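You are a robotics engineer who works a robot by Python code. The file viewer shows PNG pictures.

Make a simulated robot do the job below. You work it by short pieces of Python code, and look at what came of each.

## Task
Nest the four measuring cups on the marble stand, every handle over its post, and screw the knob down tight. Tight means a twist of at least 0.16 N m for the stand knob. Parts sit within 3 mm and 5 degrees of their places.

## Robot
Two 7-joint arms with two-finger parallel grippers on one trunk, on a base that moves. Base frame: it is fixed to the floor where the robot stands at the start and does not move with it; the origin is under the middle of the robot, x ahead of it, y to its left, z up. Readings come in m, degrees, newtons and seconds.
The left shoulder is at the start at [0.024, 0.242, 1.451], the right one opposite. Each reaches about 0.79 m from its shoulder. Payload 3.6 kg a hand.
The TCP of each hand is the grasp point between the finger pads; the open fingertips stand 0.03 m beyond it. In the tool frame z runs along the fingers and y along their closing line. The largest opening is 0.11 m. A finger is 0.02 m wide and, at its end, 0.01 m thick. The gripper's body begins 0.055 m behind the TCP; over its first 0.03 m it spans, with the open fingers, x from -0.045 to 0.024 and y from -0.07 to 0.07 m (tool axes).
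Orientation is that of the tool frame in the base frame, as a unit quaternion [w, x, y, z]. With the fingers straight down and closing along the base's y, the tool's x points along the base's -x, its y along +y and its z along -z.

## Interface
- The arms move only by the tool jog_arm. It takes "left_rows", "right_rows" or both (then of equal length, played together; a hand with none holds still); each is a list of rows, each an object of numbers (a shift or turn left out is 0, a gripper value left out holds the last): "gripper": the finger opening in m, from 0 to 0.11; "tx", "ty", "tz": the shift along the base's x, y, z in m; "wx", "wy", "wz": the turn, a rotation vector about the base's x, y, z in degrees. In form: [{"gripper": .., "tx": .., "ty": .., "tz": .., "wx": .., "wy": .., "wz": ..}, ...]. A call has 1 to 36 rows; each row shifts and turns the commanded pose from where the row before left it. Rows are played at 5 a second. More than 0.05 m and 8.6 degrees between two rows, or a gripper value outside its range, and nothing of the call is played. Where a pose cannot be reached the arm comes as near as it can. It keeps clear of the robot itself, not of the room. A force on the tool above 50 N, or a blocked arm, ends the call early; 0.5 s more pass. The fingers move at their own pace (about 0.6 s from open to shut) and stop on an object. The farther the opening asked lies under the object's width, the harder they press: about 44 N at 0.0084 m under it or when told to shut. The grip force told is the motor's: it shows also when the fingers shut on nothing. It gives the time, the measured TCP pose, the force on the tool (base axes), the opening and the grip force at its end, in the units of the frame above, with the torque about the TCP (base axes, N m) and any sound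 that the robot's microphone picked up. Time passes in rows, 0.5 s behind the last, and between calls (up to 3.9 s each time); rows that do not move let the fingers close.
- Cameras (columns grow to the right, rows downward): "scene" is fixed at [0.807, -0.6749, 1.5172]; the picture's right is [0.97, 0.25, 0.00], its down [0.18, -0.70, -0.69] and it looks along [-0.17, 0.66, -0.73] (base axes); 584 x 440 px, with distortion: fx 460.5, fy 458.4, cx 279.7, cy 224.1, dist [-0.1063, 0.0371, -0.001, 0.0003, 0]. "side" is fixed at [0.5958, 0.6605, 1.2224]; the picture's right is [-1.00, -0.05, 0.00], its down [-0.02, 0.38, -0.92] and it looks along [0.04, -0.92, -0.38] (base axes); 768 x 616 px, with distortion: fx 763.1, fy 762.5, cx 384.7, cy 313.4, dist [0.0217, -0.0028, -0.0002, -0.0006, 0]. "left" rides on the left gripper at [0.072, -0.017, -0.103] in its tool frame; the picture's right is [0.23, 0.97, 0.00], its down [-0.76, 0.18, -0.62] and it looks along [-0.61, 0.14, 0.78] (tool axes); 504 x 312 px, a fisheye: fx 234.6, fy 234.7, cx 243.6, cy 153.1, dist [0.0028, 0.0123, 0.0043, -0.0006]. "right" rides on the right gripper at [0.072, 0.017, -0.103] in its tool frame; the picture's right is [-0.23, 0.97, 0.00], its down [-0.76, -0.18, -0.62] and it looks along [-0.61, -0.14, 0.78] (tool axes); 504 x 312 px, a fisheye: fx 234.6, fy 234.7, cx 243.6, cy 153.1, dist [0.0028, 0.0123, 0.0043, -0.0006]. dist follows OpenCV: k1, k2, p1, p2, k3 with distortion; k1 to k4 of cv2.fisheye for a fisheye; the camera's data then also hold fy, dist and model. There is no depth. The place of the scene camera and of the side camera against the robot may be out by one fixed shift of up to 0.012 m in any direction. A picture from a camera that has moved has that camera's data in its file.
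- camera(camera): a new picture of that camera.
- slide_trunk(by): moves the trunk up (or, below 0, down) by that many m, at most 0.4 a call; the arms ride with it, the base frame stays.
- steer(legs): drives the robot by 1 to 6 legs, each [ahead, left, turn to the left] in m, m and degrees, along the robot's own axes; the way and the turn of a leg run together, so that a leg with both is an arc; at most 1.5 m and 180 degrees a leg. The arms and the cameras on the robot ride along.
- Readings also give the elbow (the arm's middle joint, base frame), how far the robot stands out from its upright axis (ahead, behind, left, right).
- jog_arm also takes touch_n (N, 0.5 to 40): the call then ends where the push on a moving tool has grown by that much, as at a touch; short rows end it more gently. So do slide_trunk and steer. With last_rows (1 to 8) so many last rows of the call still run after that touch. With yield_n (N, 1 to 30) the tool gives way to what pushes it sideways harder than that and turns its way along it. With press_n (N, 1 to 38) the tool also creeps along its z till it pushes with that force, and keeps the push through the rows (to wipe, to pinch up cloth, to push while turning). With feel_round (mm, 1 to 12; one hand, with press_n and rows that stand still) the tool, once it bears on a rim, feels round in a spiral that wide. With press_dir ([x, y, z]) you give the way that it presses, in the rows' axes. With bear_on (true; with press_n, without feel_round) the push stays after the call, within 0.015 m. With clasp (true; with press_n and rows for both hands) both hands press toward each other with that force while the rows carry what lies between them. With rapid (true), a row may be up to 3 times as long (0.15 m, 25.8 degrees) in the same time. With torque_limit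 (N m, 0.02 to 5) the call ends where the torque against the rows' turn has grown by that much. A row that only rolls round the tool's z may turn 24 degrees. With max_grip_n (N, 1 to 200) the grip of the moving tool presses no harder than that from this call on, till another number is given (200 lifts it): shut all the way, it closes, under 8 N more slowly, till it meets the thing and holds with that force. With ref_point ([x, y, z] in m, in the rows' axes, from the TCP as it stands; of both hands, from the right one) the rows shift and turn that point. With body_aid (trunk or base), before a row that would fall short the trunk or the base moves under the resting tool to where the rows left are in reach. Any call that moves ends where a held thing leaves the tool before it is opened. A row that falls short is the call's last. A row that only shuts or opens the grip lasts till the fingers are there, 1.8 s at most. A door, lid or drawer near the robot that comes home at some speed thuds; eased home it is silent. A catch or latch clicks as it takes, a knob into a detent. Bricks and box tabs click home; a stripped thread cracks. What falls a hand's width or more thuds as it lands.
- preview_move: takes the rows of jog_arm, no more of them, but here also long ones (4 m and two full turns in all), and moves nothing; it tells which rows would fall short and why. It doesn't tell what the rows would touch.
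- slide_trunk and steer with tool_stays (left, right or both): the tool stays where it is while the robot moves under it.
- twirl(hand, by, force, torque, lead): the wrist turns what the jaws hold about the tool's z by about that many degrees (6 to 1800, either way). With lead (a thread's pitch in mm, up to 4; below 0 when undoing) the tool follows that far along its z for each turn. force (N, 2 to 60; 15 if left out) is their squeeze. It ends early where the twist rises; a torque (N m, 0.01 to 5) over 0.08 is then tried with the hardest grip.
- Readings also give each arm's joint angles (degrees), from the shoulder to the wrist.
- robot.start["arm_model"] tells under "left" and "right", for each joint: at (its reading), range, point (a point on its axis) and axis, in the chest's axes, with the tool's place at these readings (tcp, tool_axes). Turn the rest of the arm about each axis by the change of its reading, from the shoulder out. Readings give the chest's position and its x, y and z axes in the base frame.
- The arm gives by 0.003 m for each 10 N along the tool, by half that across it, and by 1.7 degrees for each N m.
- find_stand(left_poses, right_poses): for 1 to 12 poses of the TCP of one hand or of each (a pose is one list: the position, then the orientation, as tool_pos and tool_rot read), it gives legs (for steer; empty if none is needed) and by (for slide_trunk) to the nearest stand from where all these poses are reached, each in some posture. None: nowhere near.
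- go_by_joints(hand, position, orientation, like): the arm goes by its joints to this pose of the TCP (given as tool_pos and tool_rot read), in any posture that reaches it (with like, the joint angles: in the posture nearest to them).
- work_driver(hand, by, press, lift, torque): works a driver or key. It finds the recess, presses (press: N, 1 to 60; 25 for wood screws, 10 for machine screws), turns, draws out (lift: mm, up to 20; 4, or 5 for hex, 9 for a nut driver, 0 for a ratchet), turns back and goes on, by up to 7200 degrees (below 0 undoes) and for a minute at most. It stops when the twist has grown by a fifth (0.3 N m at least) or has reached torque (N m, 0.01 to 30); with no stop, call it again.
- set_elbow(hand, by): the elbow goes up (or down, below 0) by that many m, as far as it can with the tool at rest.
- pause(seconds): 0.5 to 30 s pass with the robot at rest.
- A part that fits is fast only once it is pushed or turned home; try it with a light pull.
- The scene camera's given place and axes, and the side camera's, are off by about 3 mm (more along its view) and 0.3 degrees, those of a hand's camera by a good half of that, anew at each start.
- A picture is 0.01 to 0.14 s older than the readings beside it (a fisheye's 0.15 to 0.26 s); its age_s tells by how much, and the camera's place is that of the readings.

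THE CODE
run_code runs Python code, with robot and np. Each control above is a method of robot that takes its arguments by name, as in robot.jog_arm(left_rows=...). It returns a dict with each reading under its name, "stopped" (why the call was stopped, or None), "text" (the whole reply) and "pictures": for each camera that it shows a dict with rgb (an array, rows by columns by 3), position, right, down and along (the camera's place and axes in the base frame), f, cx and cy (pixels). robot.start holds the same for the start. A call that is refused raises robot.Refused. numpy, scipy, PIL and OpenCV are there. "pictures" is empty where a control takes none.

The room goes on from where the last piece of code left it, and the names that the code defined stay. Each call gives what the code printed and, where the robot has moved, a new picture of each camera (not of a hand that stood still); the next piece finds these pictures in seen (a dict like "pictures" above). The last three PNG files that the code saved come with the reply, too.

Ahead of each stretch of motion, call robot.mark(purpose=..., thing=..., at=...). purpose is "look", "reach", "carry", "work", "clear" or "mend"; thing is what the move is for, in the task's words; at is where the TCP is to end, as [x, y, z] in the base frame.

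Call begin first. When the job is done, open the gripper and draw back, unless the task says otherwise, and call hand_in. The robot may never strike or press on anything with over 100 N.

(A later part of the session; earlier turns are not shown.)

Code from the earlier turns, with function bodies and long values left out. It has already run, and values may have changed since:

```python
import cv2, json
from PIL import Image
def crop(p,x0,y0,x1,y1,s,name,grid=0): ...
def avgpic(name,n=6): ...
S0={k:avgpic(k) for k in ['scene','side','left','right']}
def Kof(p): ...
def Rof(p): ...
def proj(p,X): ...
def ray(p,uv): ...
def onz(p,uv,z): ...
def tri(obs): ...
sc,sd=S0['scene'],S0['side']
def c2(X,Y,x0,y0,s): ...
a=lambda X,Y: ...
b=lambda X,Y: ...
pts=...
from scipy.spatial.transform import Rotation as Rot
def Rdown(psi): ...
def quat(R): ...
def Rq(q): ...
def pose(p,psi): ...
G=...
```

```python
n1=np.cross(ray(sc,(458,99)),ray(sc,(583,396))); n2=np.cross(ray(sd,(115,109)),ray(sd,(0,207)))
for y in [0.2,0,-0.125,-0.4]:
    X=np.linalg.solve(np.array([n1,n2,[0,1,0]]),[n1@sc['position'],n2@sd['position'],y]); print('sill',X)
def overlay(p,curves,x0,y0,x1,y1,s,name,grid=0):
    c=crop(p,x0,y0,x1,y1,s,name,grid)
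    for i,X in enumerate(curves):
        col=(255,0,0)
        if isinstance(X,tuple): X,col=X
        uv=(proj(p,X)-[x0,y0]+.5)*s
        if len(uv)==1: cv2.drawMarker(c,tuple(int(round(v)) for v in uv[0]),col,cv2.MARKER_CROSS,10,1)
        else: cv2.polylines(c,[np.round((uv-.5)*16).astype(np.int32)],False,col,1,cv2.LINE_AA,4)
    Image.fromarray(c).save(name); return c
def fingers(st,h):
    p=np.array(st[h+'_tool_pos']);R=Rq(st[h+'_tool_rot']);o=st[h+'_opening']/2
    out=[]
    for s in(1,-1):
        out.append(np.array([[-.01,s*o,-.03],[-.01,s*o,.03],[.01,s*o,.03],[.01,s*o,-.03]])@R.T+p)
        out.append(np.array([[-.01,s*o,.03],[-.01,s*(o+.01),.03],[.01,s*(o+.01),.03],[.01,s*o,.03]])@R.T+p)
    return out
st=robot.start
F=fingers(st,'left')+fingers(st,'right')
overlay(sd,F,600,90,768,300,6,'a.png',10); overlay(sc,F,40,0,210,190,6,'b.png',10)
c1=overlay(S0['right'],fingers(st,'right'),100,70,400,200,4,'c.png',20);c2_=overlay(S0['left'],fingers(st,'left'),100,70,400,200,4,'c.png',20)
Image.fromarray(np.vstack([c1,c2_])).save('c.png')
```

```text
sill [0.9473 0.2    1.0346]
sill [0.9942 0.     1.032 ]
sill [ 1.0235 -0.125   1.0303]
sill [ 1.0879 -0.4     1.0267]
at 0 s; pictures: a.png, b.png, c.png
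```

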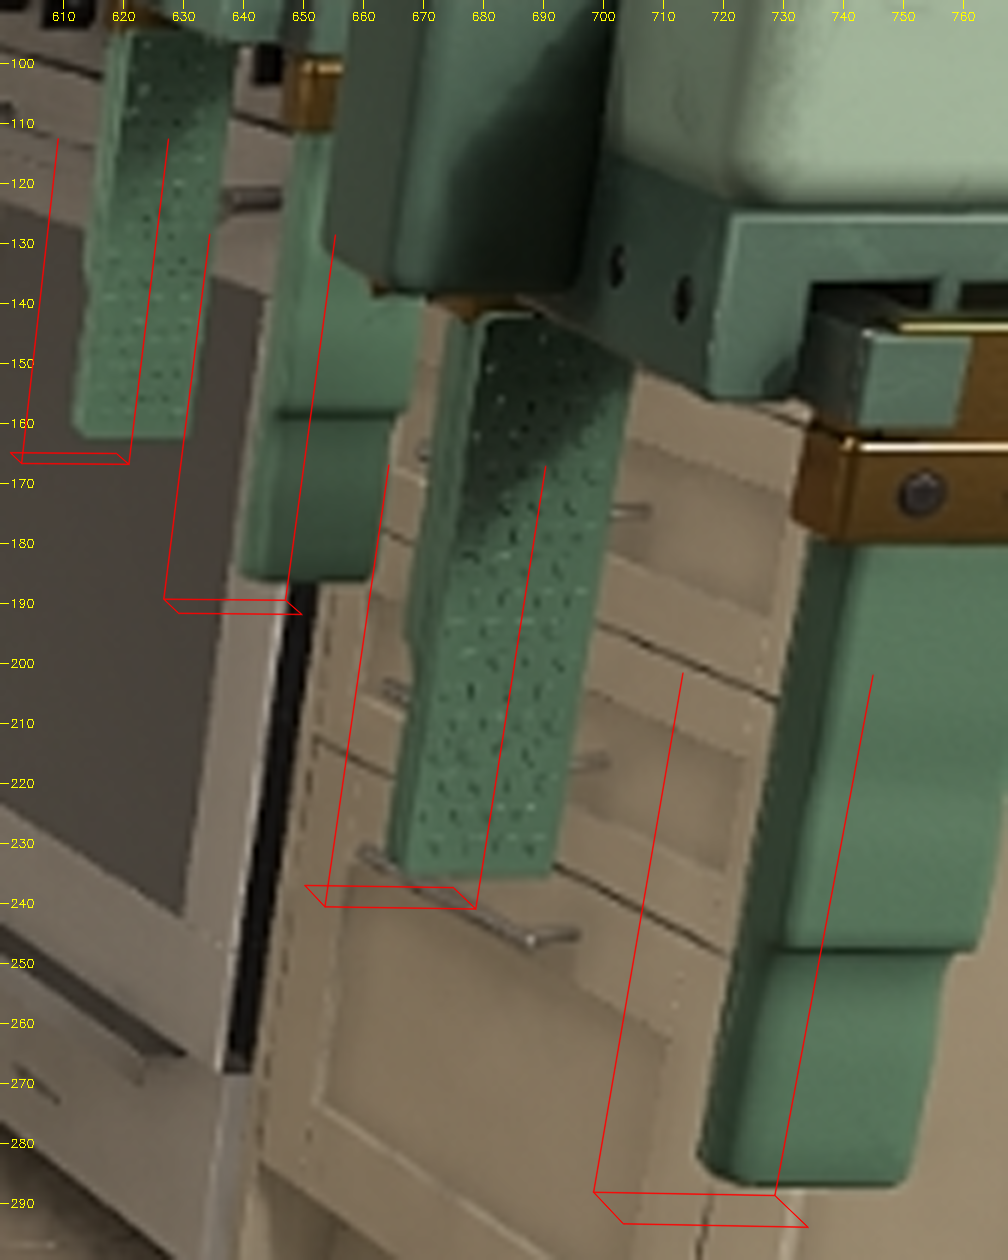

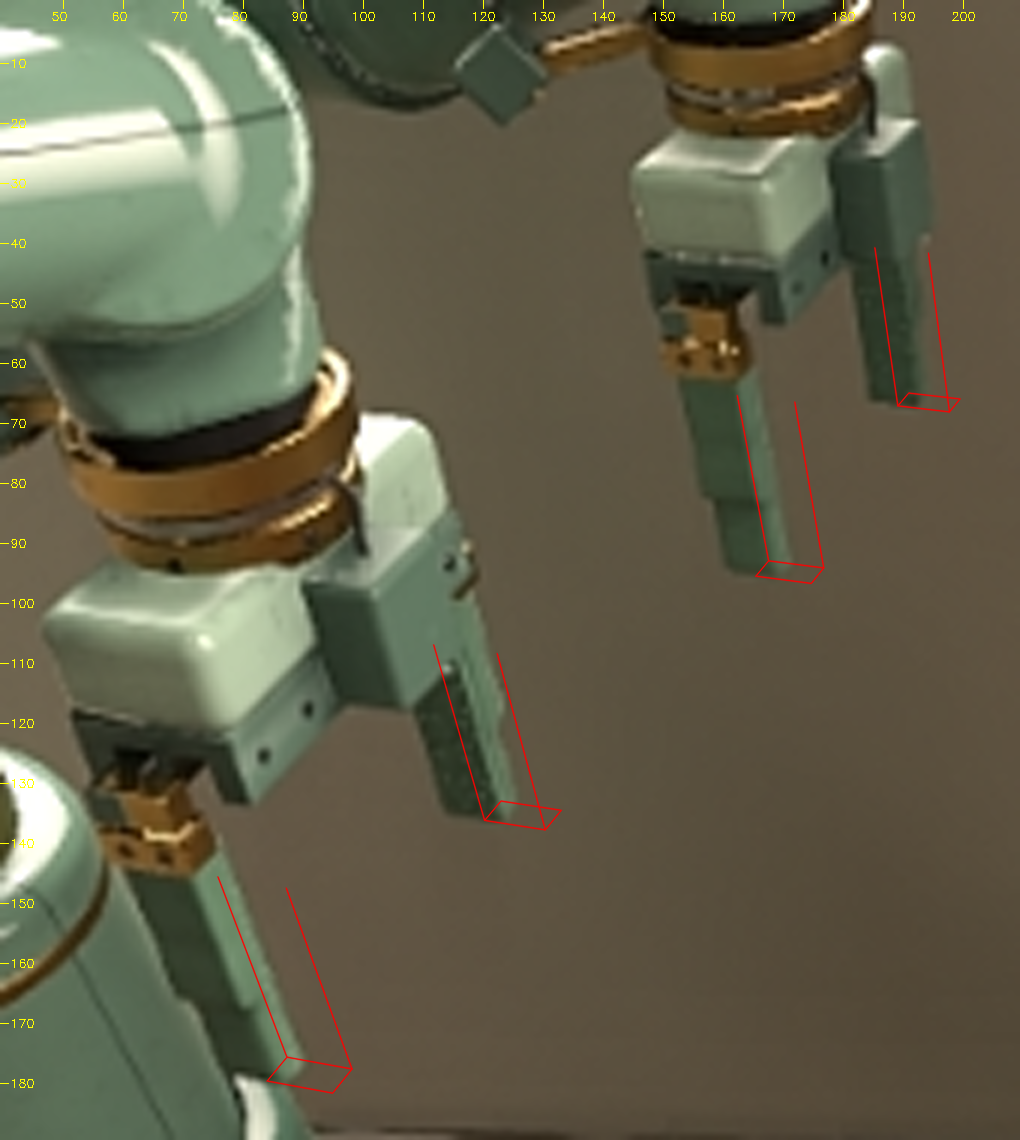

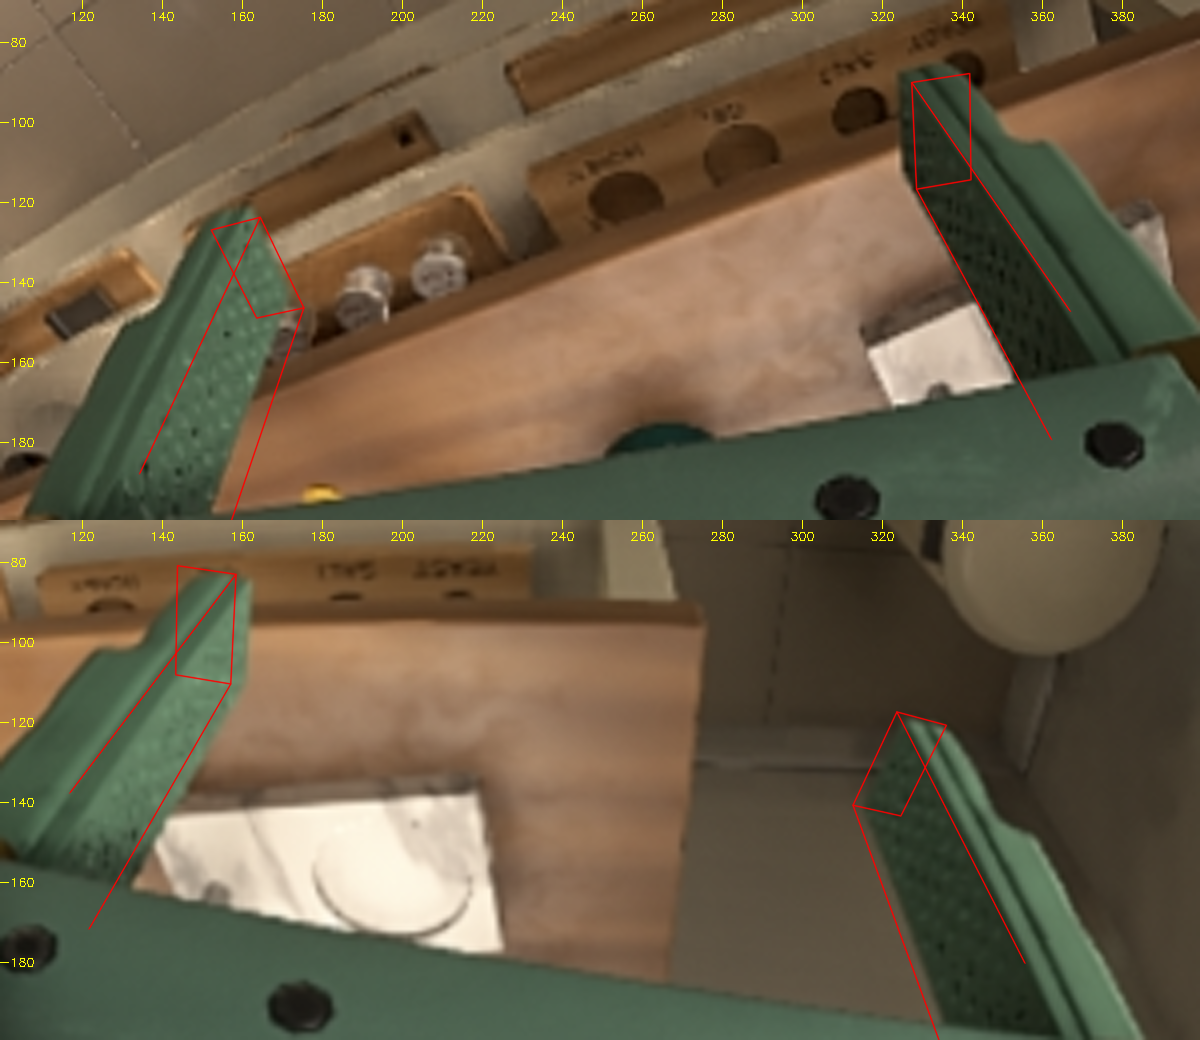

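```python
AM=robot.start['arm_model']
def fk(h,q,full=False):
    m=AM[h];R=np.eye(3);t=np.zeros(3);P=[];A=[]
    for i in range(7):
        ax=np.array(m['axis'][i]);ax=ax/np.linalg.norm(ax);pt=np.array(m['point'][i])
        P.append(R@pt+t);A.append(R@ax)
        Ri=cv2.Rodrigues(ax*np.radians(q[i]-m['at'][i]))[0]
        t=t+R@(pt-Ri@pt);R=R@Ri
    p=R@np.array(m['tcp'])+t;Rt=R@np.array(m['tool_axes']).T
    return (p,Rt,np.array(P),np.array(A)) if full else (p,Rt)
q=np.array(AM['right']['at'])
for e in [2,10,20,30,45,60,90,120,144]:
    q2=q.copy();q2[3]=e;p,R,P,A=fk('right',q2,True);print(e,np.linalg.norm(P[5]-P[1]))
p,R,P,A=fk('right',q,True); print(np.degrees(np.arccos([A[i]@A[i+1] for i in range(6)])))
for uv in [(105,392),(133,372),(172,290),(166,272),(80,380)]: print(uv,onz(sc,uv,0.04))
for uv in [(110,207),(225,209)]: print('wall',onz(sc,uv,0.0))
def circ(c,r,n=73):
    t=np.linspace(0,2*np.pi,n);return np.c_[c[0]+r*np.cos(t),c[1]+r*np.sin(t),np.full(n,c[2])]
overlay(sc,[circ([-.012,0,.05],.27),(circ([-.012,0,.15],.27),(0,255,0)),(circ([-.012,0,.8],.1),(0,0,255))],0,60,240,440,3,'a.png',20)
crop(S0['left'],0,0,504,312,2.5,'b.png',20)
```

```text
2 0.600931249795919
10 0.6028040154172836
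20 0.6010218858218784
30 0.5946729034782698
45 0.576702268990865
60 0.5488827154164502
90 0.46577538397353735
120 0.3510758295322497
144 0.24190278620416666
[89.9996 90.0041 89.9966 90.0018 59.9879 59.988 ]
(105, 392) [ 0.085  -0.2263  0.04  ]
(133, 372) [ 0.1443 -0.1339  0.04  ]
(172, 290) [0.1371 0.2225 0.04  ]
(166, 272) [0.0776 0.2985 0.04  ]
(80, 380) [-0.0198 -0.2121  0.04  ]
wall [-0.3656  0.6143  0.    ]
wall [ 0.1728  0.74   -0.    ]
at 0 s; pictures: a.png, b.png
```

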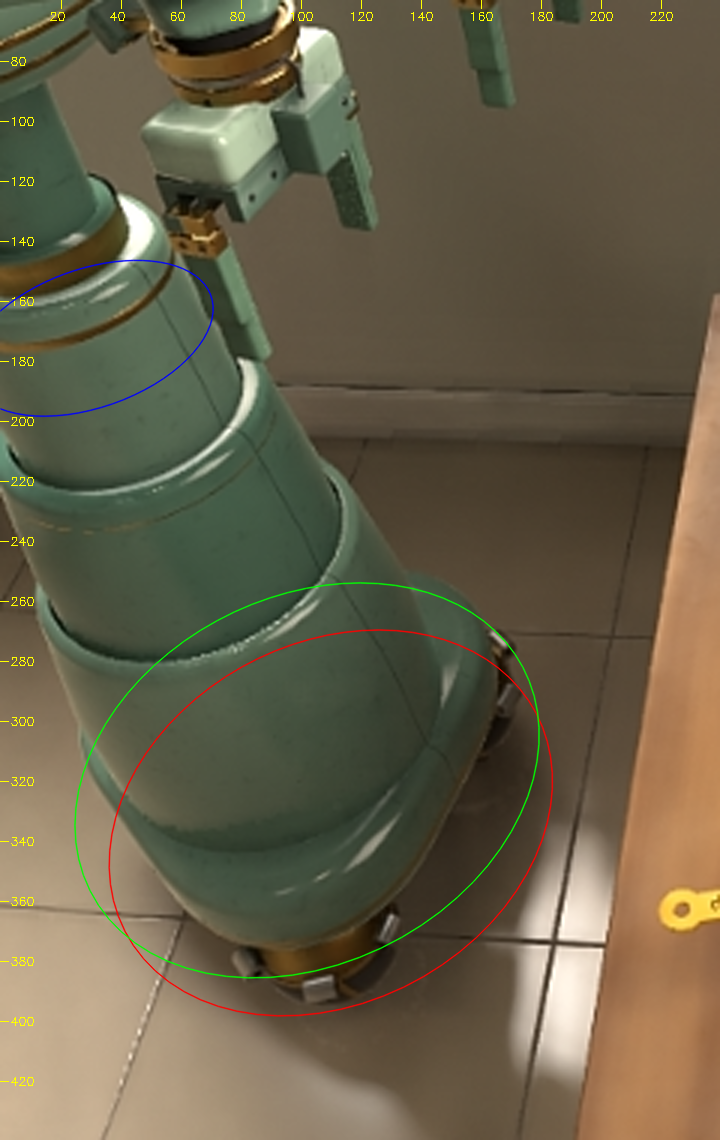

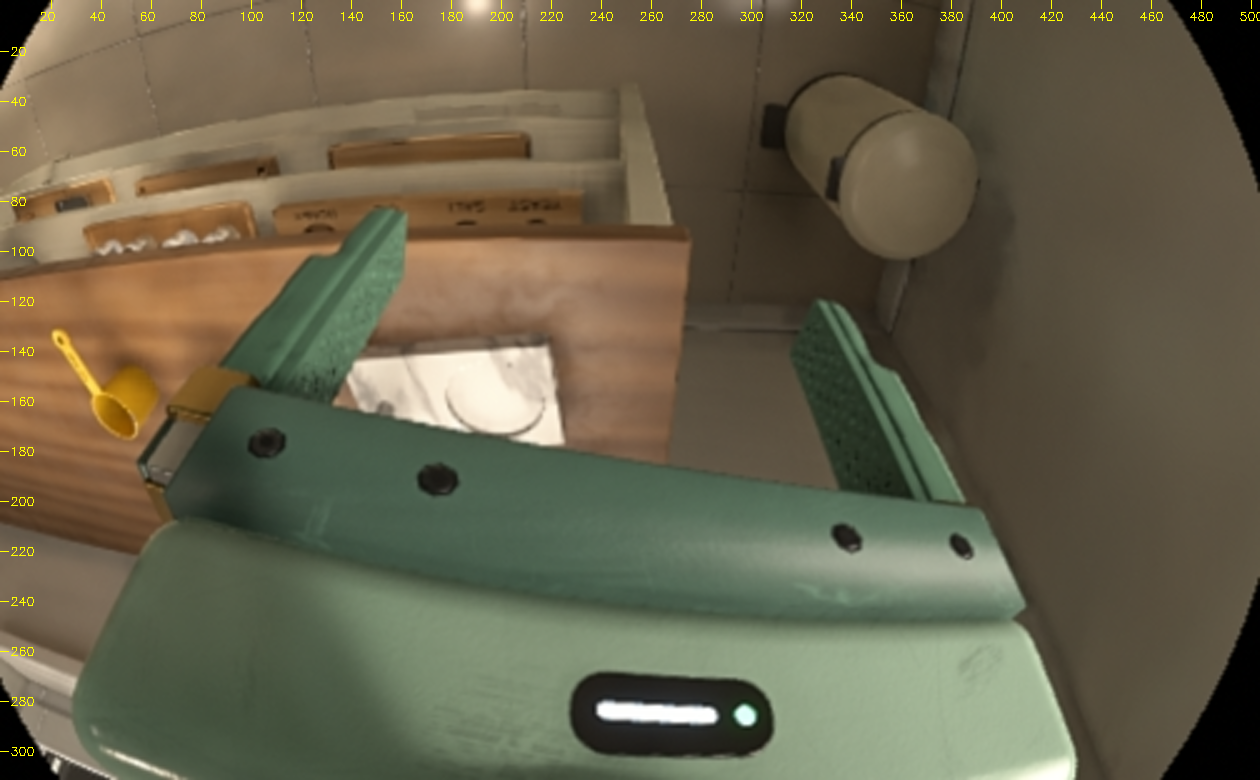

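```python
def Rz(a):
    c,s=np.cos(np.radians(a)),np.sin(np.radians(a));return np.array([[c,-s,0],[s,c,0],[0,0,1.]])
rng=np.array(AM['right']['range']);mid=rng.mean(1);half=(rng[:,1]-rng[:,0])/2
def ikstep(h,q,pt,Rt,it=4,kn=0.0):
    q=np.array(q,float)
    for _ in range(it):
        p,R,P,A=fk(h,q,True)
        e=np.r_[pt-p,0.3*Rot.from_matrix(Rt@R.T).as_rotvec()]
        J=np.vstack([np.cross(A,p-P).T,0.3*A.T])
        Ji=J.T@np.linalg.inv(J@J.T+1e-5*np.eye(6))
        g=-((q-mid)/half)**5*kn
        dq=Ji@e+(np.eye(7)-Ji@J)@g
        dq*=min(1,0.3/max(abs(dq).max(),1e-9))
        q=np.clip(q+np.degrees(dq),rng[:,0],rng[:,1])
    p,R,P,A=fk(h,q,True)
    return q,np.linalg.norm(pt-p),np.degrees(np.linalg.norm(Rot.from_matrix(Rt@R.T).as_rotvec())),P[3]
ST=([0.662,0.017,0.885],-72);SU=([0.662,0.017,0.97],-72)
seq=[('tealup',[0.782,-0.18,0.97],10),('teal',[0.782,-0.18,0.865],10),('su',*SU),('st',*ST),('yel',[0.695,-0.356,0.865],-156),('su',*SU),('or',[0.822,0.008,0.865],-118),('su',*SU),('gr',[0.803,0.148,0.865],0),('su',*SU),('knob',[0.97,-0.125,0.83],-140),('post',[0.677,-0.027,0.92],-90)]
def sim(bx,by,hd,zc,kn=0.05,verbose=True):
    Rb=Rz(hd);c=np.array([bx,by,zc])+Rb@[0.007,0,0]
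    q=np.array(AM['right']['at']);p0=Rb@np.array(AM['right']['tcp'])+c;psi0=180+hd
    out=[]
    for name,p,psi in seq:
        for s in np.linspace(0,1,15)[1:]:
            q,e,er,el=ikstep('right',q,Rb.T@(p0+(np.array(p)-p0)*s-c),Rb.T@Rdown(psi0+(psi-psi0)*s),kn=kn)
        p0=np.array(p);psi0=psi
        if verbose: print(f'{name:7s}',np.round(q),round(e,4),round(er,1),np.round(Rb@el+c,2))
nT=np.array([np.cos(np.radians(12.6)),np.sin(np.radians(12.6))]);tT=np.array([-nT[1],nT[0]])
for n_,t_,hd,zc in [(0.21,-0.10,52,1.2),(0.21,-0.13,62,1.25),(0.23,-0.08,42,1.15)]:
    b_=n_*nT+t_*tT;print(b_,hd,zc);sim(*b_,hd,zc)
r=robot.preview_move(right_rows=[{'tx':0.1,'wz':-90,'tz':0.05}]);print(r)
```

```text
[ 0.2268 -0.0518] 52 1.2
tealup  [  61.  109.  -77.  120. -115.   87.   29.] 0.0 0.0 [ 0.64 -0.42  1.24]
teal    [  49.  101.  -84.  114. -116.   65.   40.] 0.0 0.0 [ 0.67 -0.39  1.22]
su      [  63.   71.  -68.  131. -136.  113.  144.] 0.0 0.0 [ 0.73 -0.26  1.15]
st      [  53.   69.  -74.  126. -142.   99.  150.] 0.0 0.0 [ 0.73 -0.26  1.12]
yel     [  91.  140. -120.  121. -129.   78.  171.] 0.0 0.0 [ 0.47 -0.49  1.18]
su      [  92.   72. -101.  131. -126.  100.  152.] 0.0 0.0 [ 0.74 -0.26  1.2 ]
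or      [  67.   69.  -88.   93. -124.   85.  170.] 0.0 0.0 [ 0.73 -0.25  1.15]
su      [  75.   72.  -82.  131. -131.  107.  148.] 0.0 0.0 [ 0.73 -0.26  1.17]
gr      [  77.   45.  -97.   74. -119.   86.   57.] 0.0 0.0 [ 0.74 -0.12  1.14]
su      [  81.   72.  -89.  131. -130.  104.  150.] 0.0 0.0 [ 0.74 -0.26  1.18]
knob    [  61.   67.  -84.   50. -108.   79.  151.] 0.0 0.0 [ 0.73 -0.25  1.13]
post    [  61.   80.  -79.  131. -134.   96.  165.] 0.0 0.0 [ 0.72 -0.31  1.17]
[ 0.2333 -0.0811] 62 1.25
tealup  [  54.  118.  -88.  124. -111.   66.   41.] 0.0 0.0 [ 0.67 -0.39  1.32]
teal    [  43.  104.  -95.  114. -115.   45.   56.] 0.0 0.0 [ 0.72 -0.35  1.28]
su      [  54.   80.  -72.  134. -136.   98.  158.] 0.0 0.0 [ 0.76 -0.25  1.21]
st      [  40.   74.  -71.  125. -144.   87.  162.] 0.0 0.0 [ 0.75 -0.24  1.17]
yel     [  94.  147. -130.  119. -134.   70.  172.] 0.0239 6.4 [ 0.51 -0.48  1.21]
su      [  99.   79. -120.  134. -129.   87.  164.] 0.0 0.0 [ 0.77 -0.24  1.25]
or      [  57.   77.  -88.   95. -121.   72.  172.] 0.0 8.5 [ 0.76 -0.24  1.2 ]
su      [  55.   80.  -73.  134. -136.   98.  158.] 0.0 0.0 [ 0.76 -0.25  1.21]
gr      [  65.   54.  -87.   76. -124.   82.   62.] 0.0 0.0 [ 0.75 -0.12  1.16]
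su      [  62.   81.  -80.  134. -135.   96.  159.] 0.0 0.0 [ 0.76 -0.25  1.22]
knob    [ 45.  75. -81.  53. -94.  65. 157.] 0.0 0.0 [ 0.76 -0.24  1.18]
post    [  44.   87.  -75.  132. -137.   82.  172.] 0.0 6.1 [ 0.75 -0.28  1.22]
[ 0.2419 -0.0279] 42 1.15
tealup  [  70.   97.  -70.  118. -123.  108.   19.] 0.0 0.0 [ 0.63 -0.43  1.16]
teal    [  57.   93.  -77.  115. -121.   85.   31.] 0.0 0.0 [ 0.64 -0.41  1.15]
su      [  75.   60.  -71.  128. -135.  124.  138.] 0.0 0.0 [ 0.73 -0.26  1.11]
st      [  70.   60.  -82.  126. -138.  107.  146.] 0.0 0.0 [ 0.72 -0.27  1.09]
yel     [  78.  128. -105.  124. -120.   77.  172.] 0.0 1.2 [ 0.47 -0.5   1.18]
su      [  86.   61.  -84.  128. -127.  114.  143.] 0.0 0.0 [ 0.73 -0.26  1.14]
or      [  71.   59.  -81.   93. -131.  100.  163.] 0.0 0.0 [ 0.72 -0.26  1.1 ]
su      [  86.   61.  -83.  128. -128.  115.  143.] 0.0 0.0 [ 0.73 -0.26  1.14]
gr      [  86.   35. -101.   73. -116.   91.   54.] 0.0 0.0 [ 0.73 -0.12  1.12]
su      [  94.   61.  -92.  128. -123.  109.  146.] 0.0 0.0 [ 0.73 -0.27  1.16]
knob    [  73.   59.  -88.   52. -115.   89.  148.] 0.0 0.0 [ 0.72 -0.26  1.1 ]
post    [  77.   70.  -85.  131. -131.  107.  158.] 0.0 0.0 [ 0.71 -0.31  1.12]
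{'stopped': None, 'text': 'every row is in reach', 'every row is in reach': '', 'pictures': {}}
at 0 s; pictures: scene, side
```

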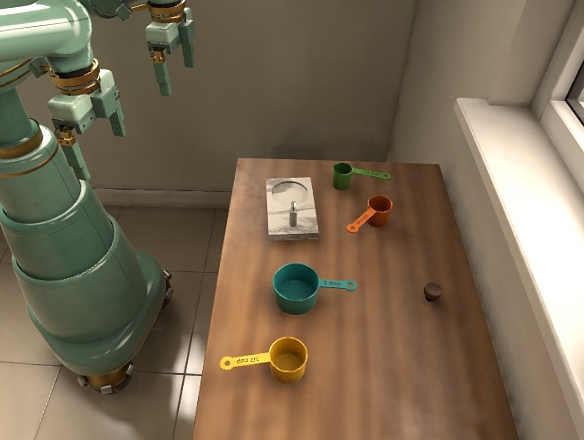

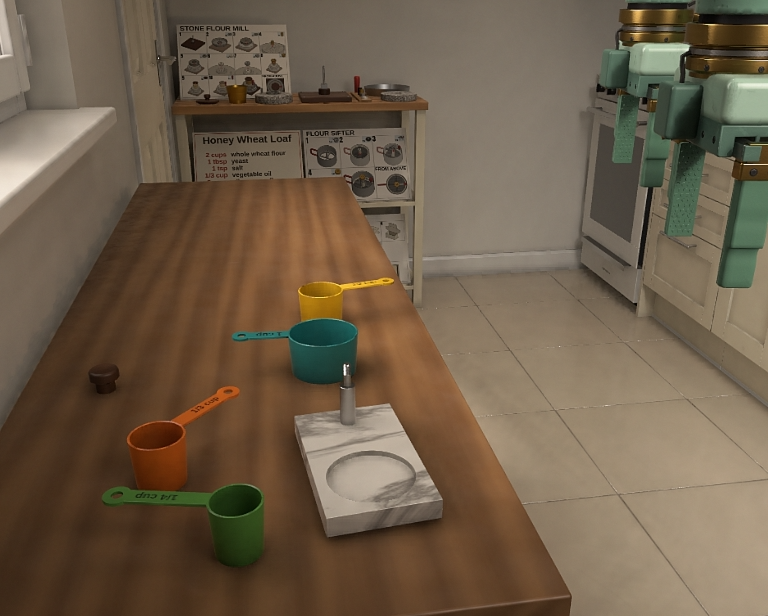

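```python
seq[10]=('knob',[0.97,-0.125,0.83],-120)
for n_,t_,hd,zc in [(0.25,-0.10,30,1.15),(0.25,-0.05,30,1.15),(0.25,-0.0,33,1.15),(0.26,-0.08,24,1.12),(0.2,-0.05,12.6,1.2),(0.24,-0.03,33,1.1)]:
    b_=n_*nT+t_*tT;print(b_,hd,zc);sim(*b_,hd,zc)
```

```text
[ 0.2658 -0.0431] 30 1.15
tealup  [  77.   74.  -73.  114. -131.  117.   20.] 0.0 0.0 [ 0.65 -0.44  1.13]
teal    [  70.   73.  -84.  111. -129.   95.   30.] 0.0 0.0 [ 0.65 -0.43  1.11]
su      [  84.   40.  -81.  118. -132.  119.  139.] 0.0 0.0 [ 0.72 -0.26  1.13]
st      [  79.   40.  -91.  116. -134.  104.  146.] 0.0 0.0 [ 0.72 -0.27  1.1 ]
yel     [  73.  109.  -98.  126. -123.   81.  172.] 0.0 10.4 [ 0.5  -0.54  1.17]
su      [  91.   40.  -90.  118. -124.  110.  144.] 0.0 0.0 [ 0.72 -0.27  1.16]
or      [  77.   38.  -88.   82. -130.  100.  161.] 0.0 0.0 [ 0.72 -0.26  1.09]
su      [  91.   40.  -90.  118. -124.  110.  144.] 0.0 0.0 [ 0.72 -0.27  1.16]
gr      [  87.   11. -105.   55. -110.   90.   47.] 0.0 0.0 [ 0.69 -0.11  1.12]
su      [  97.   40.  -96.  118. -119.  104.  147.] 0.0 0.0 [ 0.72 -0.27  1.18]
knob    [  78.   36.  -95.   38. -113.   90.  125.] 0.0 0.0 [ 0.72 -0.25  1.09]
post    [  85.   49.  -93.  122. -129.  104.  160.] 0.0 0.0 [ 0.71 -0.31  1.13]
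[0.2549 0.0057] 30 1.15
tealup  [  76.   81.  -73.  112. -129.  115.   12.] 0.0 0.0 [ 0.62 -0.42  1.14]
teal    [  66.   79.  -81.  109. -127.   93.   23.] 0.0 0.0 [ 0.62 -0.41  1.12]
su      [  81.   49.  -78.  124. -133.  121.  134.] 0.0 0.0 [ 0.7  -0.27  1.12]
st      [  77.   49.  -89.  122. -135.  105.  142.] 0.0 0.0 [ 0.7  -0.27  1.1 ]
yel     [  66.  112.  -93.  120. -116.   75.  172.] 0.0 1.3 [ 0.48 -0.49  1.19]
su      [  84.   50.  -81.  124. -131.  118.  136.] 0.0 0.0 [ 0.7  -0.27  1.13]
or      [  74.   46.  -83.   87. -133.  102.  157.] 0.0 0.0 [ 0.7  -0.25  1.09]
su      [  90.   50.  -88.  124. -125.  112.  139.] 0.0 0.0 [ 0.7  -0.27  1.15]
gr      [  87.   21. -104.   66. -113.   89.   48.] 0.0 0.0 [ 0.7  -0.11  1.13]
su      [  96.   50.  -95.  124. -120.  106.  142.] 0.0 0.0 [ 0.7  -0.27  1.17]
knob    [  77.   40.  -94.   35. -112.   89.  119.] 0.0 0.0 [ 0.71 -0.22  1.09]
post    [  85.   59.  -93.  126. -129.  104.  155.] 0.0 0.0 [ 0.69 -0.32  1.13]
[0.244  0.0545] 33 1.15
tealup  [  73.   93.  -71.  111. -125.  111.    6.] 0.0 0.0 [ 0.58 -0.39  1.16]
teal    [  60.   90.  -78.  108. -121.   87.   17.] 0.0 0.0 [ 0.59 -0.38  1.14]
su      [  75.   63.  -71.  131. -133.  122.  129.] 0.0 0.0 [ 0.68 -0.27  1.12]
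st      [  70.   63.  -84.  129. -137.  105.  137.] 0.0 0.0 [ 0.67 -0.27  1.1 ]
yel     [  64.  119.  -96.  112. -108.   70.  162.] 0.0 0.0 [ 0.46 -0.44  1.2 ]
su      [  74.   63.  -70.  131. -134.  123.  129.] 0.0 0.0 [ 0.68 -0.27  1.12]
or      [  68.   58.  -76.   93. -134.  103.  153.] 0.0 0.0 [ 0.68 -0.24  1.08]
su      [  85.   64.  -82.  131. -128.  115.  133.] 0.0 0.0 [ 0.68 -0.27  1.14]
gr      [  86.   35. -101.   78. -117.   91.   50.] 0.0 0.0 [ 0.71 -0.12  1.12]
su      [  94.   65.  -93.  131. -123.  109.  136.] 0.0 0.0 [ 0.68 -0.27  1.16]
knob    [  76.   49.  -92.   38. -111.   89.  115.] 0.0 0.0 [ 0.7  -0.2   1.09]
post    [  82.   73.  -90.  131. -129.  104.  149.] 0.0 0.0 [ 0.65 -0.31  1.13]
[ 0.2712 -0.0214] 24 1.12
tealup  [  85.   68.  -77.  110. -131.  123.   13.] 0.0 0.0 [ 0.64 -0.43  1.11]
teal    [  79.   68.  -89.  109. -128.  100.   25.] 0.0 0.0 [ 0.64 -0.43  1.09]
su      [  90.   36.  -83.  116. -127.  119.  136.] 0.0 0.0 [ 0.7  -0.27  1.13]
st      [  85.   36.  -93.  116. -129.  105.  143.] 0.0 0.0 [ 0.7  -0.27  1.1 ]
yel     [  72.  104.  -88.  124. -122.   89.  172.] 0.0 3.3 [ 0.48 -0.53  1.14]
su      [  92.   36.  -84.  116. -125.  117.  137.] 0.0 0.0 [ 0.7  -0.27  1.13]
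or      [  81.   33.  -88.   81. -129.  104.  157.] 0.0 0.0 [ 0.7  -0.25  1.08]
su      [  97.   36.  -90.  116. -119.  111.  140.] 0.0 0.0 [ 0.7  -0.27  1.15]
gr      [  90.    6. -106.   54. -108.   93.   43.] 0.0 0.0 [ 0.68 -0.11  1.11]
su      [ 102.   36.  -96.  116. -114.  105.  142.] 0.0 0.0 [ 0.7  -0.27  1.17]
knob    [  82.   28.  -98.   30. -111.   93.  118.] 0.0 0.0 [ 0.7  -0.22  1.08]
post    [  92.   45.  -94.  120. -123.  105.  156.] 0.0 0.0 [ 0.7  -0.32  1.13]
[ 0.2061 -0.0052] 12.6 1.2
tealup  [  81.   43.  -82.   78. -132.  109.    2.] 0.0 0.0 [ 0.56 -0.37  1.16]
teal    [  76.   40.  -94.   72. -122.   89.    9.] 0.0 0.0 [ 0.57 -0.36  1.14]
su      [  85.   23.  -91.   93. -128.  106.  121.] 0.0 0.0 [ 0.6  -0.26  1.18]
st      [  81.   21. -100.   89. -126.   91.  126.] 0.0 0.0 [ 0.59 -0.26  1.15]
yel     [  64.   72.  -84.   94. -124.   85.  167.] 0.0 0.0 [ 0.46 -0.49  1.15]
su      [  87.   23.  -94.   93. -125.  103.  122.] 0.0 0.0 [ 0.6  -0.26  1.18]
or      [  76.  -12.  -95.    2. -115.   91.  115.] 0.0235 3.8 [ 0.55 -0.08  1.12]
su      [  64.  -23. -145.    2. -150.  164.  -64.] 0.1319 113.2 [ 0.49 -0.05  1.05]
gr      [  77.  -22. -105.    2. -106.   92.   15.] 0.0586 5.8 [ 0.52 -0.04  1.13]
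su      [  61.   21.  -58.   88. -155.  133.   74.] 0.0217 23.4 [ 0.57 -0.27  1.07]
knob    [  74.    2.  -77.    2. -133.   92.   98.] 0.1268 8.5 [ 0.58 -0.15  1.12]
post    [ 168.  -23. -107.    2. -142.  164. -172.] 0.7244 142.7 [ 0.31 -0.08  1.47]
[0.2408 0.0231] 33 1.1
tealup  [  83.   87.  -72.  110. -131.  126.    2.] 0.0 0.0 [ 0.6 -0.4  1.1]
teal    [  71.   87.  -79.  111. -124.  100.   16.] 0.0 0.0 [ 0.6  -0.4   1.09]
su      [  87.   57.  -75.  125. -129.  127.  129.] 0.0 0.0 [ 0.69 -0.26  1.1 ]
st      [  83.   58.  -87.  126. -130.  109.  138.] 0.0 0.0 [ 0.69 -0.27  1.08]
yel     [  77.  120.  -92.  118. -117.   89.  161.] 0.0 0.0 [ 0.44 -0.47  1.13]
su      [  88.   57.  -75.  125. -128.  126.  129.] 0.0 0.0 [ 0.69 -0.26  1.1 ]
or      [  79.   54.  -83.   91. -130.  107.  153.] 0.0 0.0 [ 0.69 -0.25  1.07]
su      [  98.   58.  -87.  125. -120.  118.  134.] 0.0 0.0 [ 0.69 -0.27  1.13]
gr      [  93.   30. -104.   73. -112.   95.   47.] 0.0 0.0 [ 0.7  -0.12  1.11]
su      [ 104.   58.  -94.  125. -116.  112.  136.] 0.0 0.0 [ 0.69 -0.27  1.15]
knob    [  84.   48.  -97.   41. -112.   95.  117.] 0.0 0.0 [ 0.7  -0.22  1.07]
post    [  94.   67.  -92.  128. -123.  110.  149.] 0.0 0.0 [ 0.67 -0.32  1.11]
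at 0 s; pictures: none, as the robot has not moved
```

```python
for n_,t_,hd,zc in [(0.245,0.02,38,1.2),(0.24,0.04,42,1.2),(0.245,0.05,36,1.2)]:
    b_=n_*nT+t_*tT;print(b_,hd,zc);sim(*b_,hd,zc)
lf=S0['left'];rt=S0['right']
print('leg foot',onz(lf,(248.5,34),0),onz(lf,(255,33.5),0), onz(lf,(248.5,34),0)[:2]@nT)
print('bin',onz(lf,(340,30),0),onz(lf,(315,50),0))
crop(rt,145,110,190,160,20,'a.png',5);crop(rt,315,75,360,125,20,'b.png',5)
```

```text
[0.2347 0.073 ] 38 1.2
tealup  [  63.  103.  -75.  111. -116.   92.   10.] 0.0 0.0 [ 0.57 -0.37  1.23]
teal    [  51.   96.  -82.  105. -114.   70.   20.] 0.0 0.0 [ 0.6  -0.35  1.2 ]
su      [  62.   75.  -68.  135. -135.  111.  132.] 0.0 0.0 [ 0.66 -0.27  1.16]
st      [  54.   73.  -77.  129. -141.   96.  138.] 0.0 0.0 [ 0.66 -0.27  1.13]
yel     [  51.  118. -102.  105.  -93.   47.  162.] 0.0 0.0 [ 0.51 -0.39  1.27]
su      [  53.   74.  -59.  135. -138.  115.  130.] 0.0 0.0 [ 0.66 -0.27  1.15]
or      [  49.   64.  -63.   93. -137.   97.  152.] 0.0 0.0 [ 0.67 -0.23  1.11]
su      [  62.   75.  -69.  135. -135.  111.  132.] 0.0 0.0 [ 0.66 -0.27  1.16]
gr      [  74.   45.  -93.   82. -125.   89.   50.] 0.0 0.0 [ 0.71 -0.11  1.13]
su      [  78.   76.  -86.  135. -130.  105.  136.] 0.0 0.0 [ 0.67 -0.27  1.18]
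knob    [  66.   53.  -85.   31. -109.   83.  110.] 0.0 0.0 [ 0.7  -0.16  1.12]
post    [  65.   84.  -84.  132. -133.   93.  150.] 0.0 0.0 [ 0.64 -0.31  1.18]
[0.2255 0.0914] 42 1.2
tealup  [  62.  110.  -79.  110. -111.   87.    7.] 0.0 0.0 [ 0.56 -0.34  1.24]
teal    [  52.  102.  -88.  104. -108.   63.   17.] 0.0 0.0 [ 0.59 -0.32  1.22]
su      [  59.   87.  -67.  138. -130.  103.  133.] 0.0 0.0 [ 0.65 -0.27  1.19]
st      [  48.   82.  -74.  132. -138.   89.  140.] 0.0 0.0 [ 0.65 -0.26  1.16]
yel     [  52.  121. -109.  100.  -84.   44.  153.] 0.0 0.0 [ 0.51 -0.36  1.28]
su      [  37.   86.  -45.  138. -131.  106.  131.] 0.0 0.0 [ 0.65 -0.27  1.18]
or      [  36.   71.  -50.   96. -135.   96.  151.] 0.0 0.0 [ 0.66 -0.23  1.11]
su      [  42.   86.  -50.  138. -131.  105.  132.] 0.0 0.0 [ 0.65 -0.27  1.18]
gr      [  65.   54.  -79.   87. -133.   95.   47.] 0.0 0.0 [ 0.7  -0.12  1.12]
su      [  65.   87.  -74.  138. -129.  103.  133.] 0.0 0.0 [ 0.65 -0.27  1.19]
knob    [  60.   59.  -77.   31. -110.   84.  107.] 0.0 0.0 [ 0.7  -0.15  1.11]
post    [  54.   94.  -76.  134. -129.   87.  150.] 0.0 0.0 [ 0.62 -0.3   1.2 ]
[0.2282 0.1022] 36 1.2
tealup  [  63.  101.  -75.  107. -116.   92.    4.] 0.0 0.0 [ 0.55 -0.35  1.22]
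teal    [  52.   95.  -82.  100. -112.   70.   13.] 0.0 0.0 [ 0.58 -0.33  1.2 ]
su      [  61.   78.  -68.  134. -133.  109.  128.] 0.0 0.0 [ 0.64 -0.27  1.17]
st      [  53.   75.  -76.  129. -139.   94.  134.] 0.0 0.0 [ 0.64 -0.26  1.14]
yel     [  49.  115. -100.   98.  -88.   48.  154.] 0.0 0.0 [ 0.5  -0.37  1.27]
su      [  47.   77.  -52.  134. -137.  114.  124.] 0.0 0.0 [ 0.63 -0.27  1.15]
or      [  47.   64.  -59.   91. -138.   98.  147.] 0.0 0.0 [ 0.65 -0.22  1.1 ]
su      [  59.   78.  -66.  134. -134.  109.  127.] 0.0 0.0 [ 0.64 -0.27  1.16]
gr      [  73.   46.  -91.   82. -127.   90.   47.] 0.0 0.0 [ 0.7  -0.11  1.13]
su      [  77.   79.  -85.  134. -130.  104.  130.] 0.0 0.0 [ 0.64 -0.27  1.18]
knob    [  67.   44.  -84.   12. -108.   85.   97.] 0.0047 0.1 [ 0.69 -0.1   1.11]
post    [  66.   86.  -84.  131. -131.   92.  145.] 0.0 0.0 [ 0.61 -0.3   1.18]
leg foot [0.51   0.1615 0.    ] [0.5    0.1915 0.    ] 0.5329304994924583
bin [0.3533 0.5989 0.    ] [0.4984 0.5077 0.    ]
at 0 s; pictures: a.png, b.png
```

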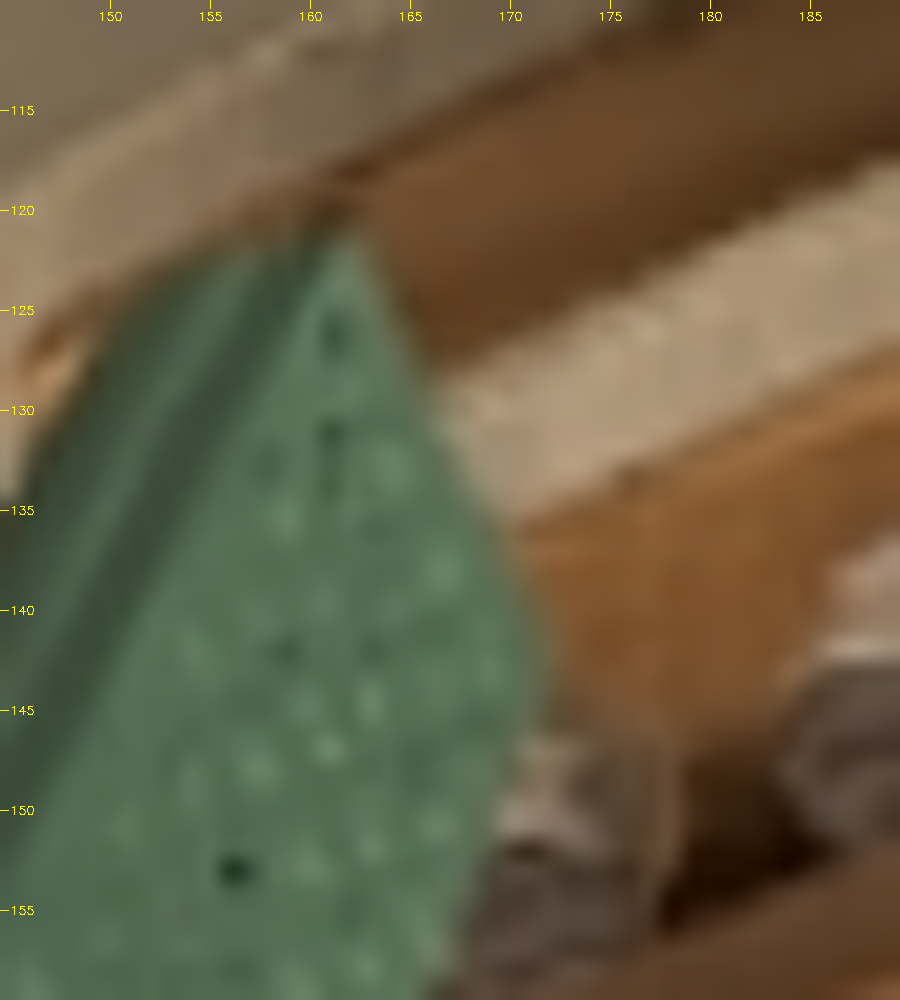

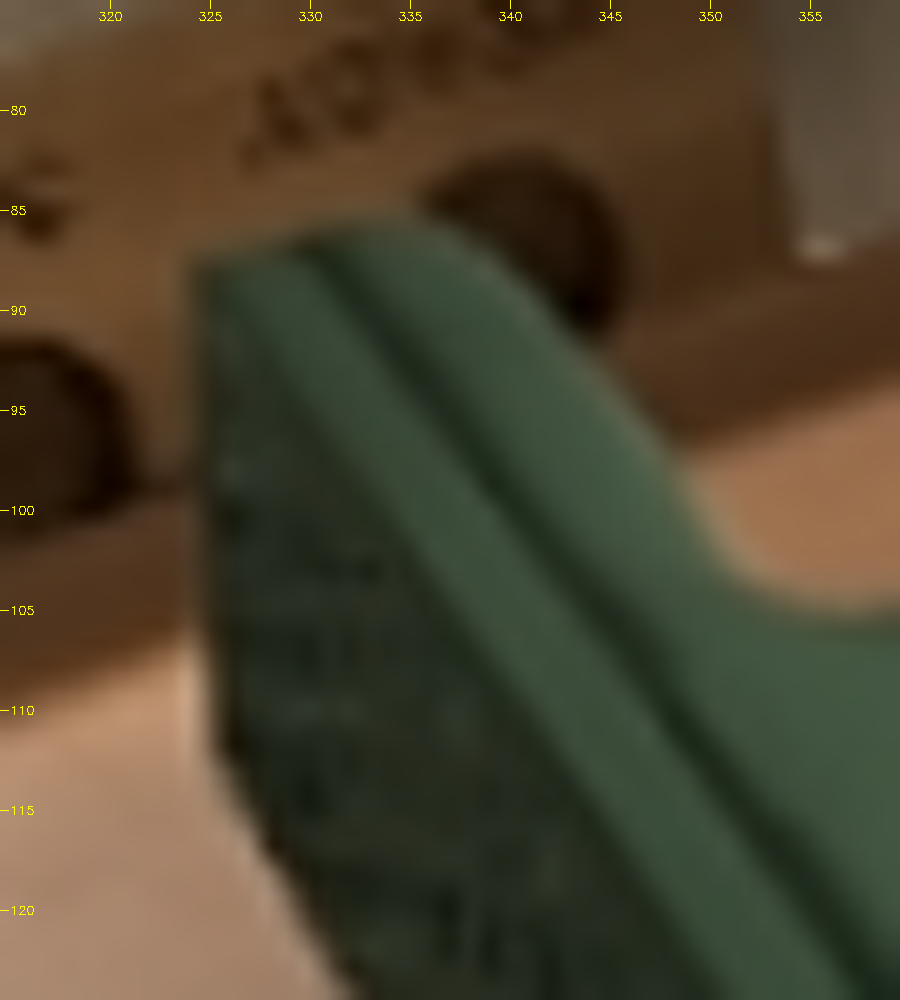

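```python
b_=0.24*nT+0.015*tT; d=b_-np.array([-0.0024,0.0009]); th=38
al=(Rz(-th/2)[:2,:2]@d)/np.sinc(th/360); print(b_,al)
endp=np.r_[b_,0]+Rz(38)@[0.381,-0.163,1.074]
robot.mark(purpose='reach',thing='1 cup measuring cup',at=[float(v) for v in endp])
st=robot.steer(legs=[[float(al[0]),float(al[1]),th]]); print(st['text'])
```

```text
[0.2309 0.067 ] [ 0.2466 -0.0137]
clock: 4.4
left_tool_pos: [0.4791, 0.3995, 1.0702]
left_tool_rot: [0.0, -0.328, 0.945, 0.0]
left_ft_force: [-0.4, -0.2, 0.1]
left_wrist_torque: [-0.01, 0.01, -0.03]
left_opening: 0.1102
left_finger_force: 0.1
left_joint angles: [18.5, -2.7, -21.7, 97.9, 70.7, -155.1, 89.6]
left_elbow: [0.2151, 0.3275, 1.1626]
right_tool_pos: [0.6315, 0.1731, 1.0751]
right_tool_rot: [0.0, -0.328, 0.945, 0.0]
right_ft_force: [-0.1, 0.0, 0.0]
right_wrist_torque: [0.01, -0.02, -0.01]
right_opening: 0.1101
right_finger_force: 0.0
right_joint angles: [68.4, 39.0, -96.9, 106.3, -139.7, 89.9, -135.2]
right_elbow: [0.7035, -0.096, 1.3477]
trunk travel left (down, up): [-0.564, 0.199]
robot x, y, heading: [0.2331, 0.0652, 38.2]
stands out: [0.443, 0.326, 0.297, 0.481]
chest position: [0.2389, 0.0705, 1.4517]
chest axes: [[0.7852, 0.6191, -0.0122], [-0.6192, 0.7853, 0.0003], [0.0098, 0.0073, 0.9999]]
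at 4 s; pictures: scene, right, left, side
```

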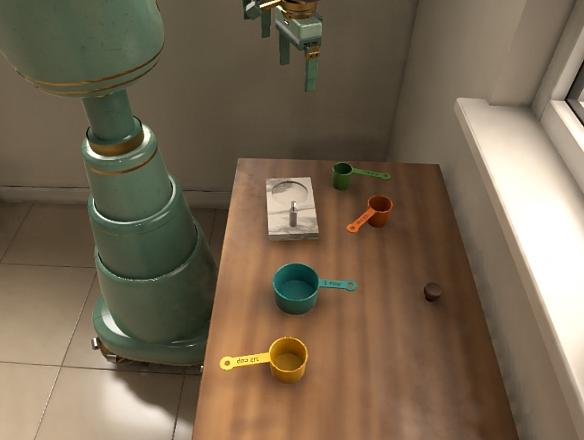

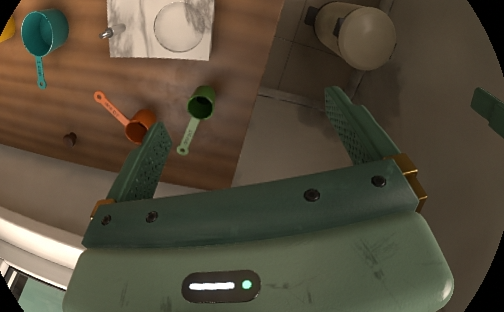

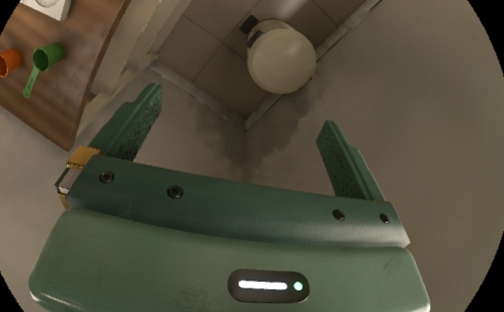

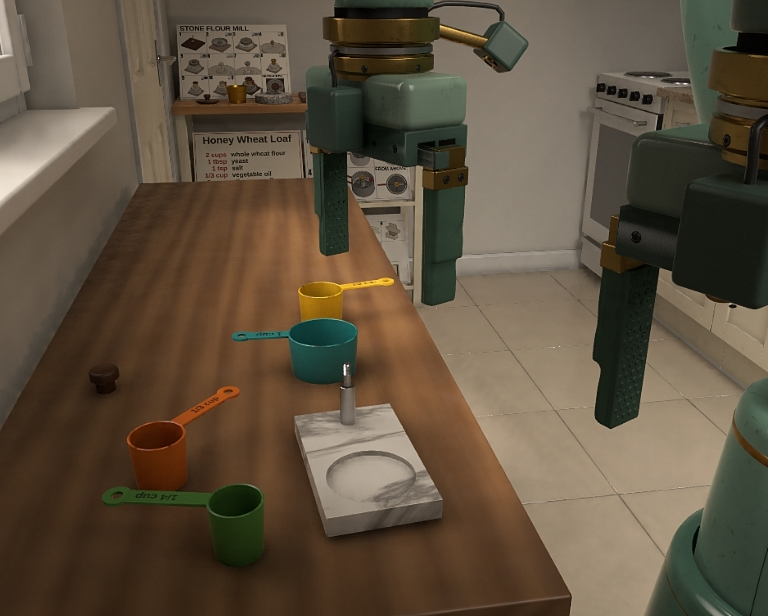

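```python
VIEWS={}
def record(name,st,cams=('scene','side','right'),n=5):
    VIEWS[name]={'st':{k:v for k,v in st.items() if k not in('pictures',)},**{k:avgpic(k,n) for k in cams}}
    return VIEWS[name]
VIEWS['0']={'st':robot.start,**S0}
V=record('1',st,('scene','side','right','left'))
print(robot.camera(camera='right')['text'])
crop(V['side'],305,200,475,315,7,'a.png',10)
crop(V['right'],0,0,260,170,5.5,'b.png',10)
c1=crop(V['scene'],265,30,335,100,10,'c.png',10);c2_=crop(V['side'],585,370,655,440,10,'c.png',10);Image.fromarray(np.hstack([c1,c2_])).save('c.png')
```

```text
taken
at 4 s; pictures: a.png, b.png, c.png
```

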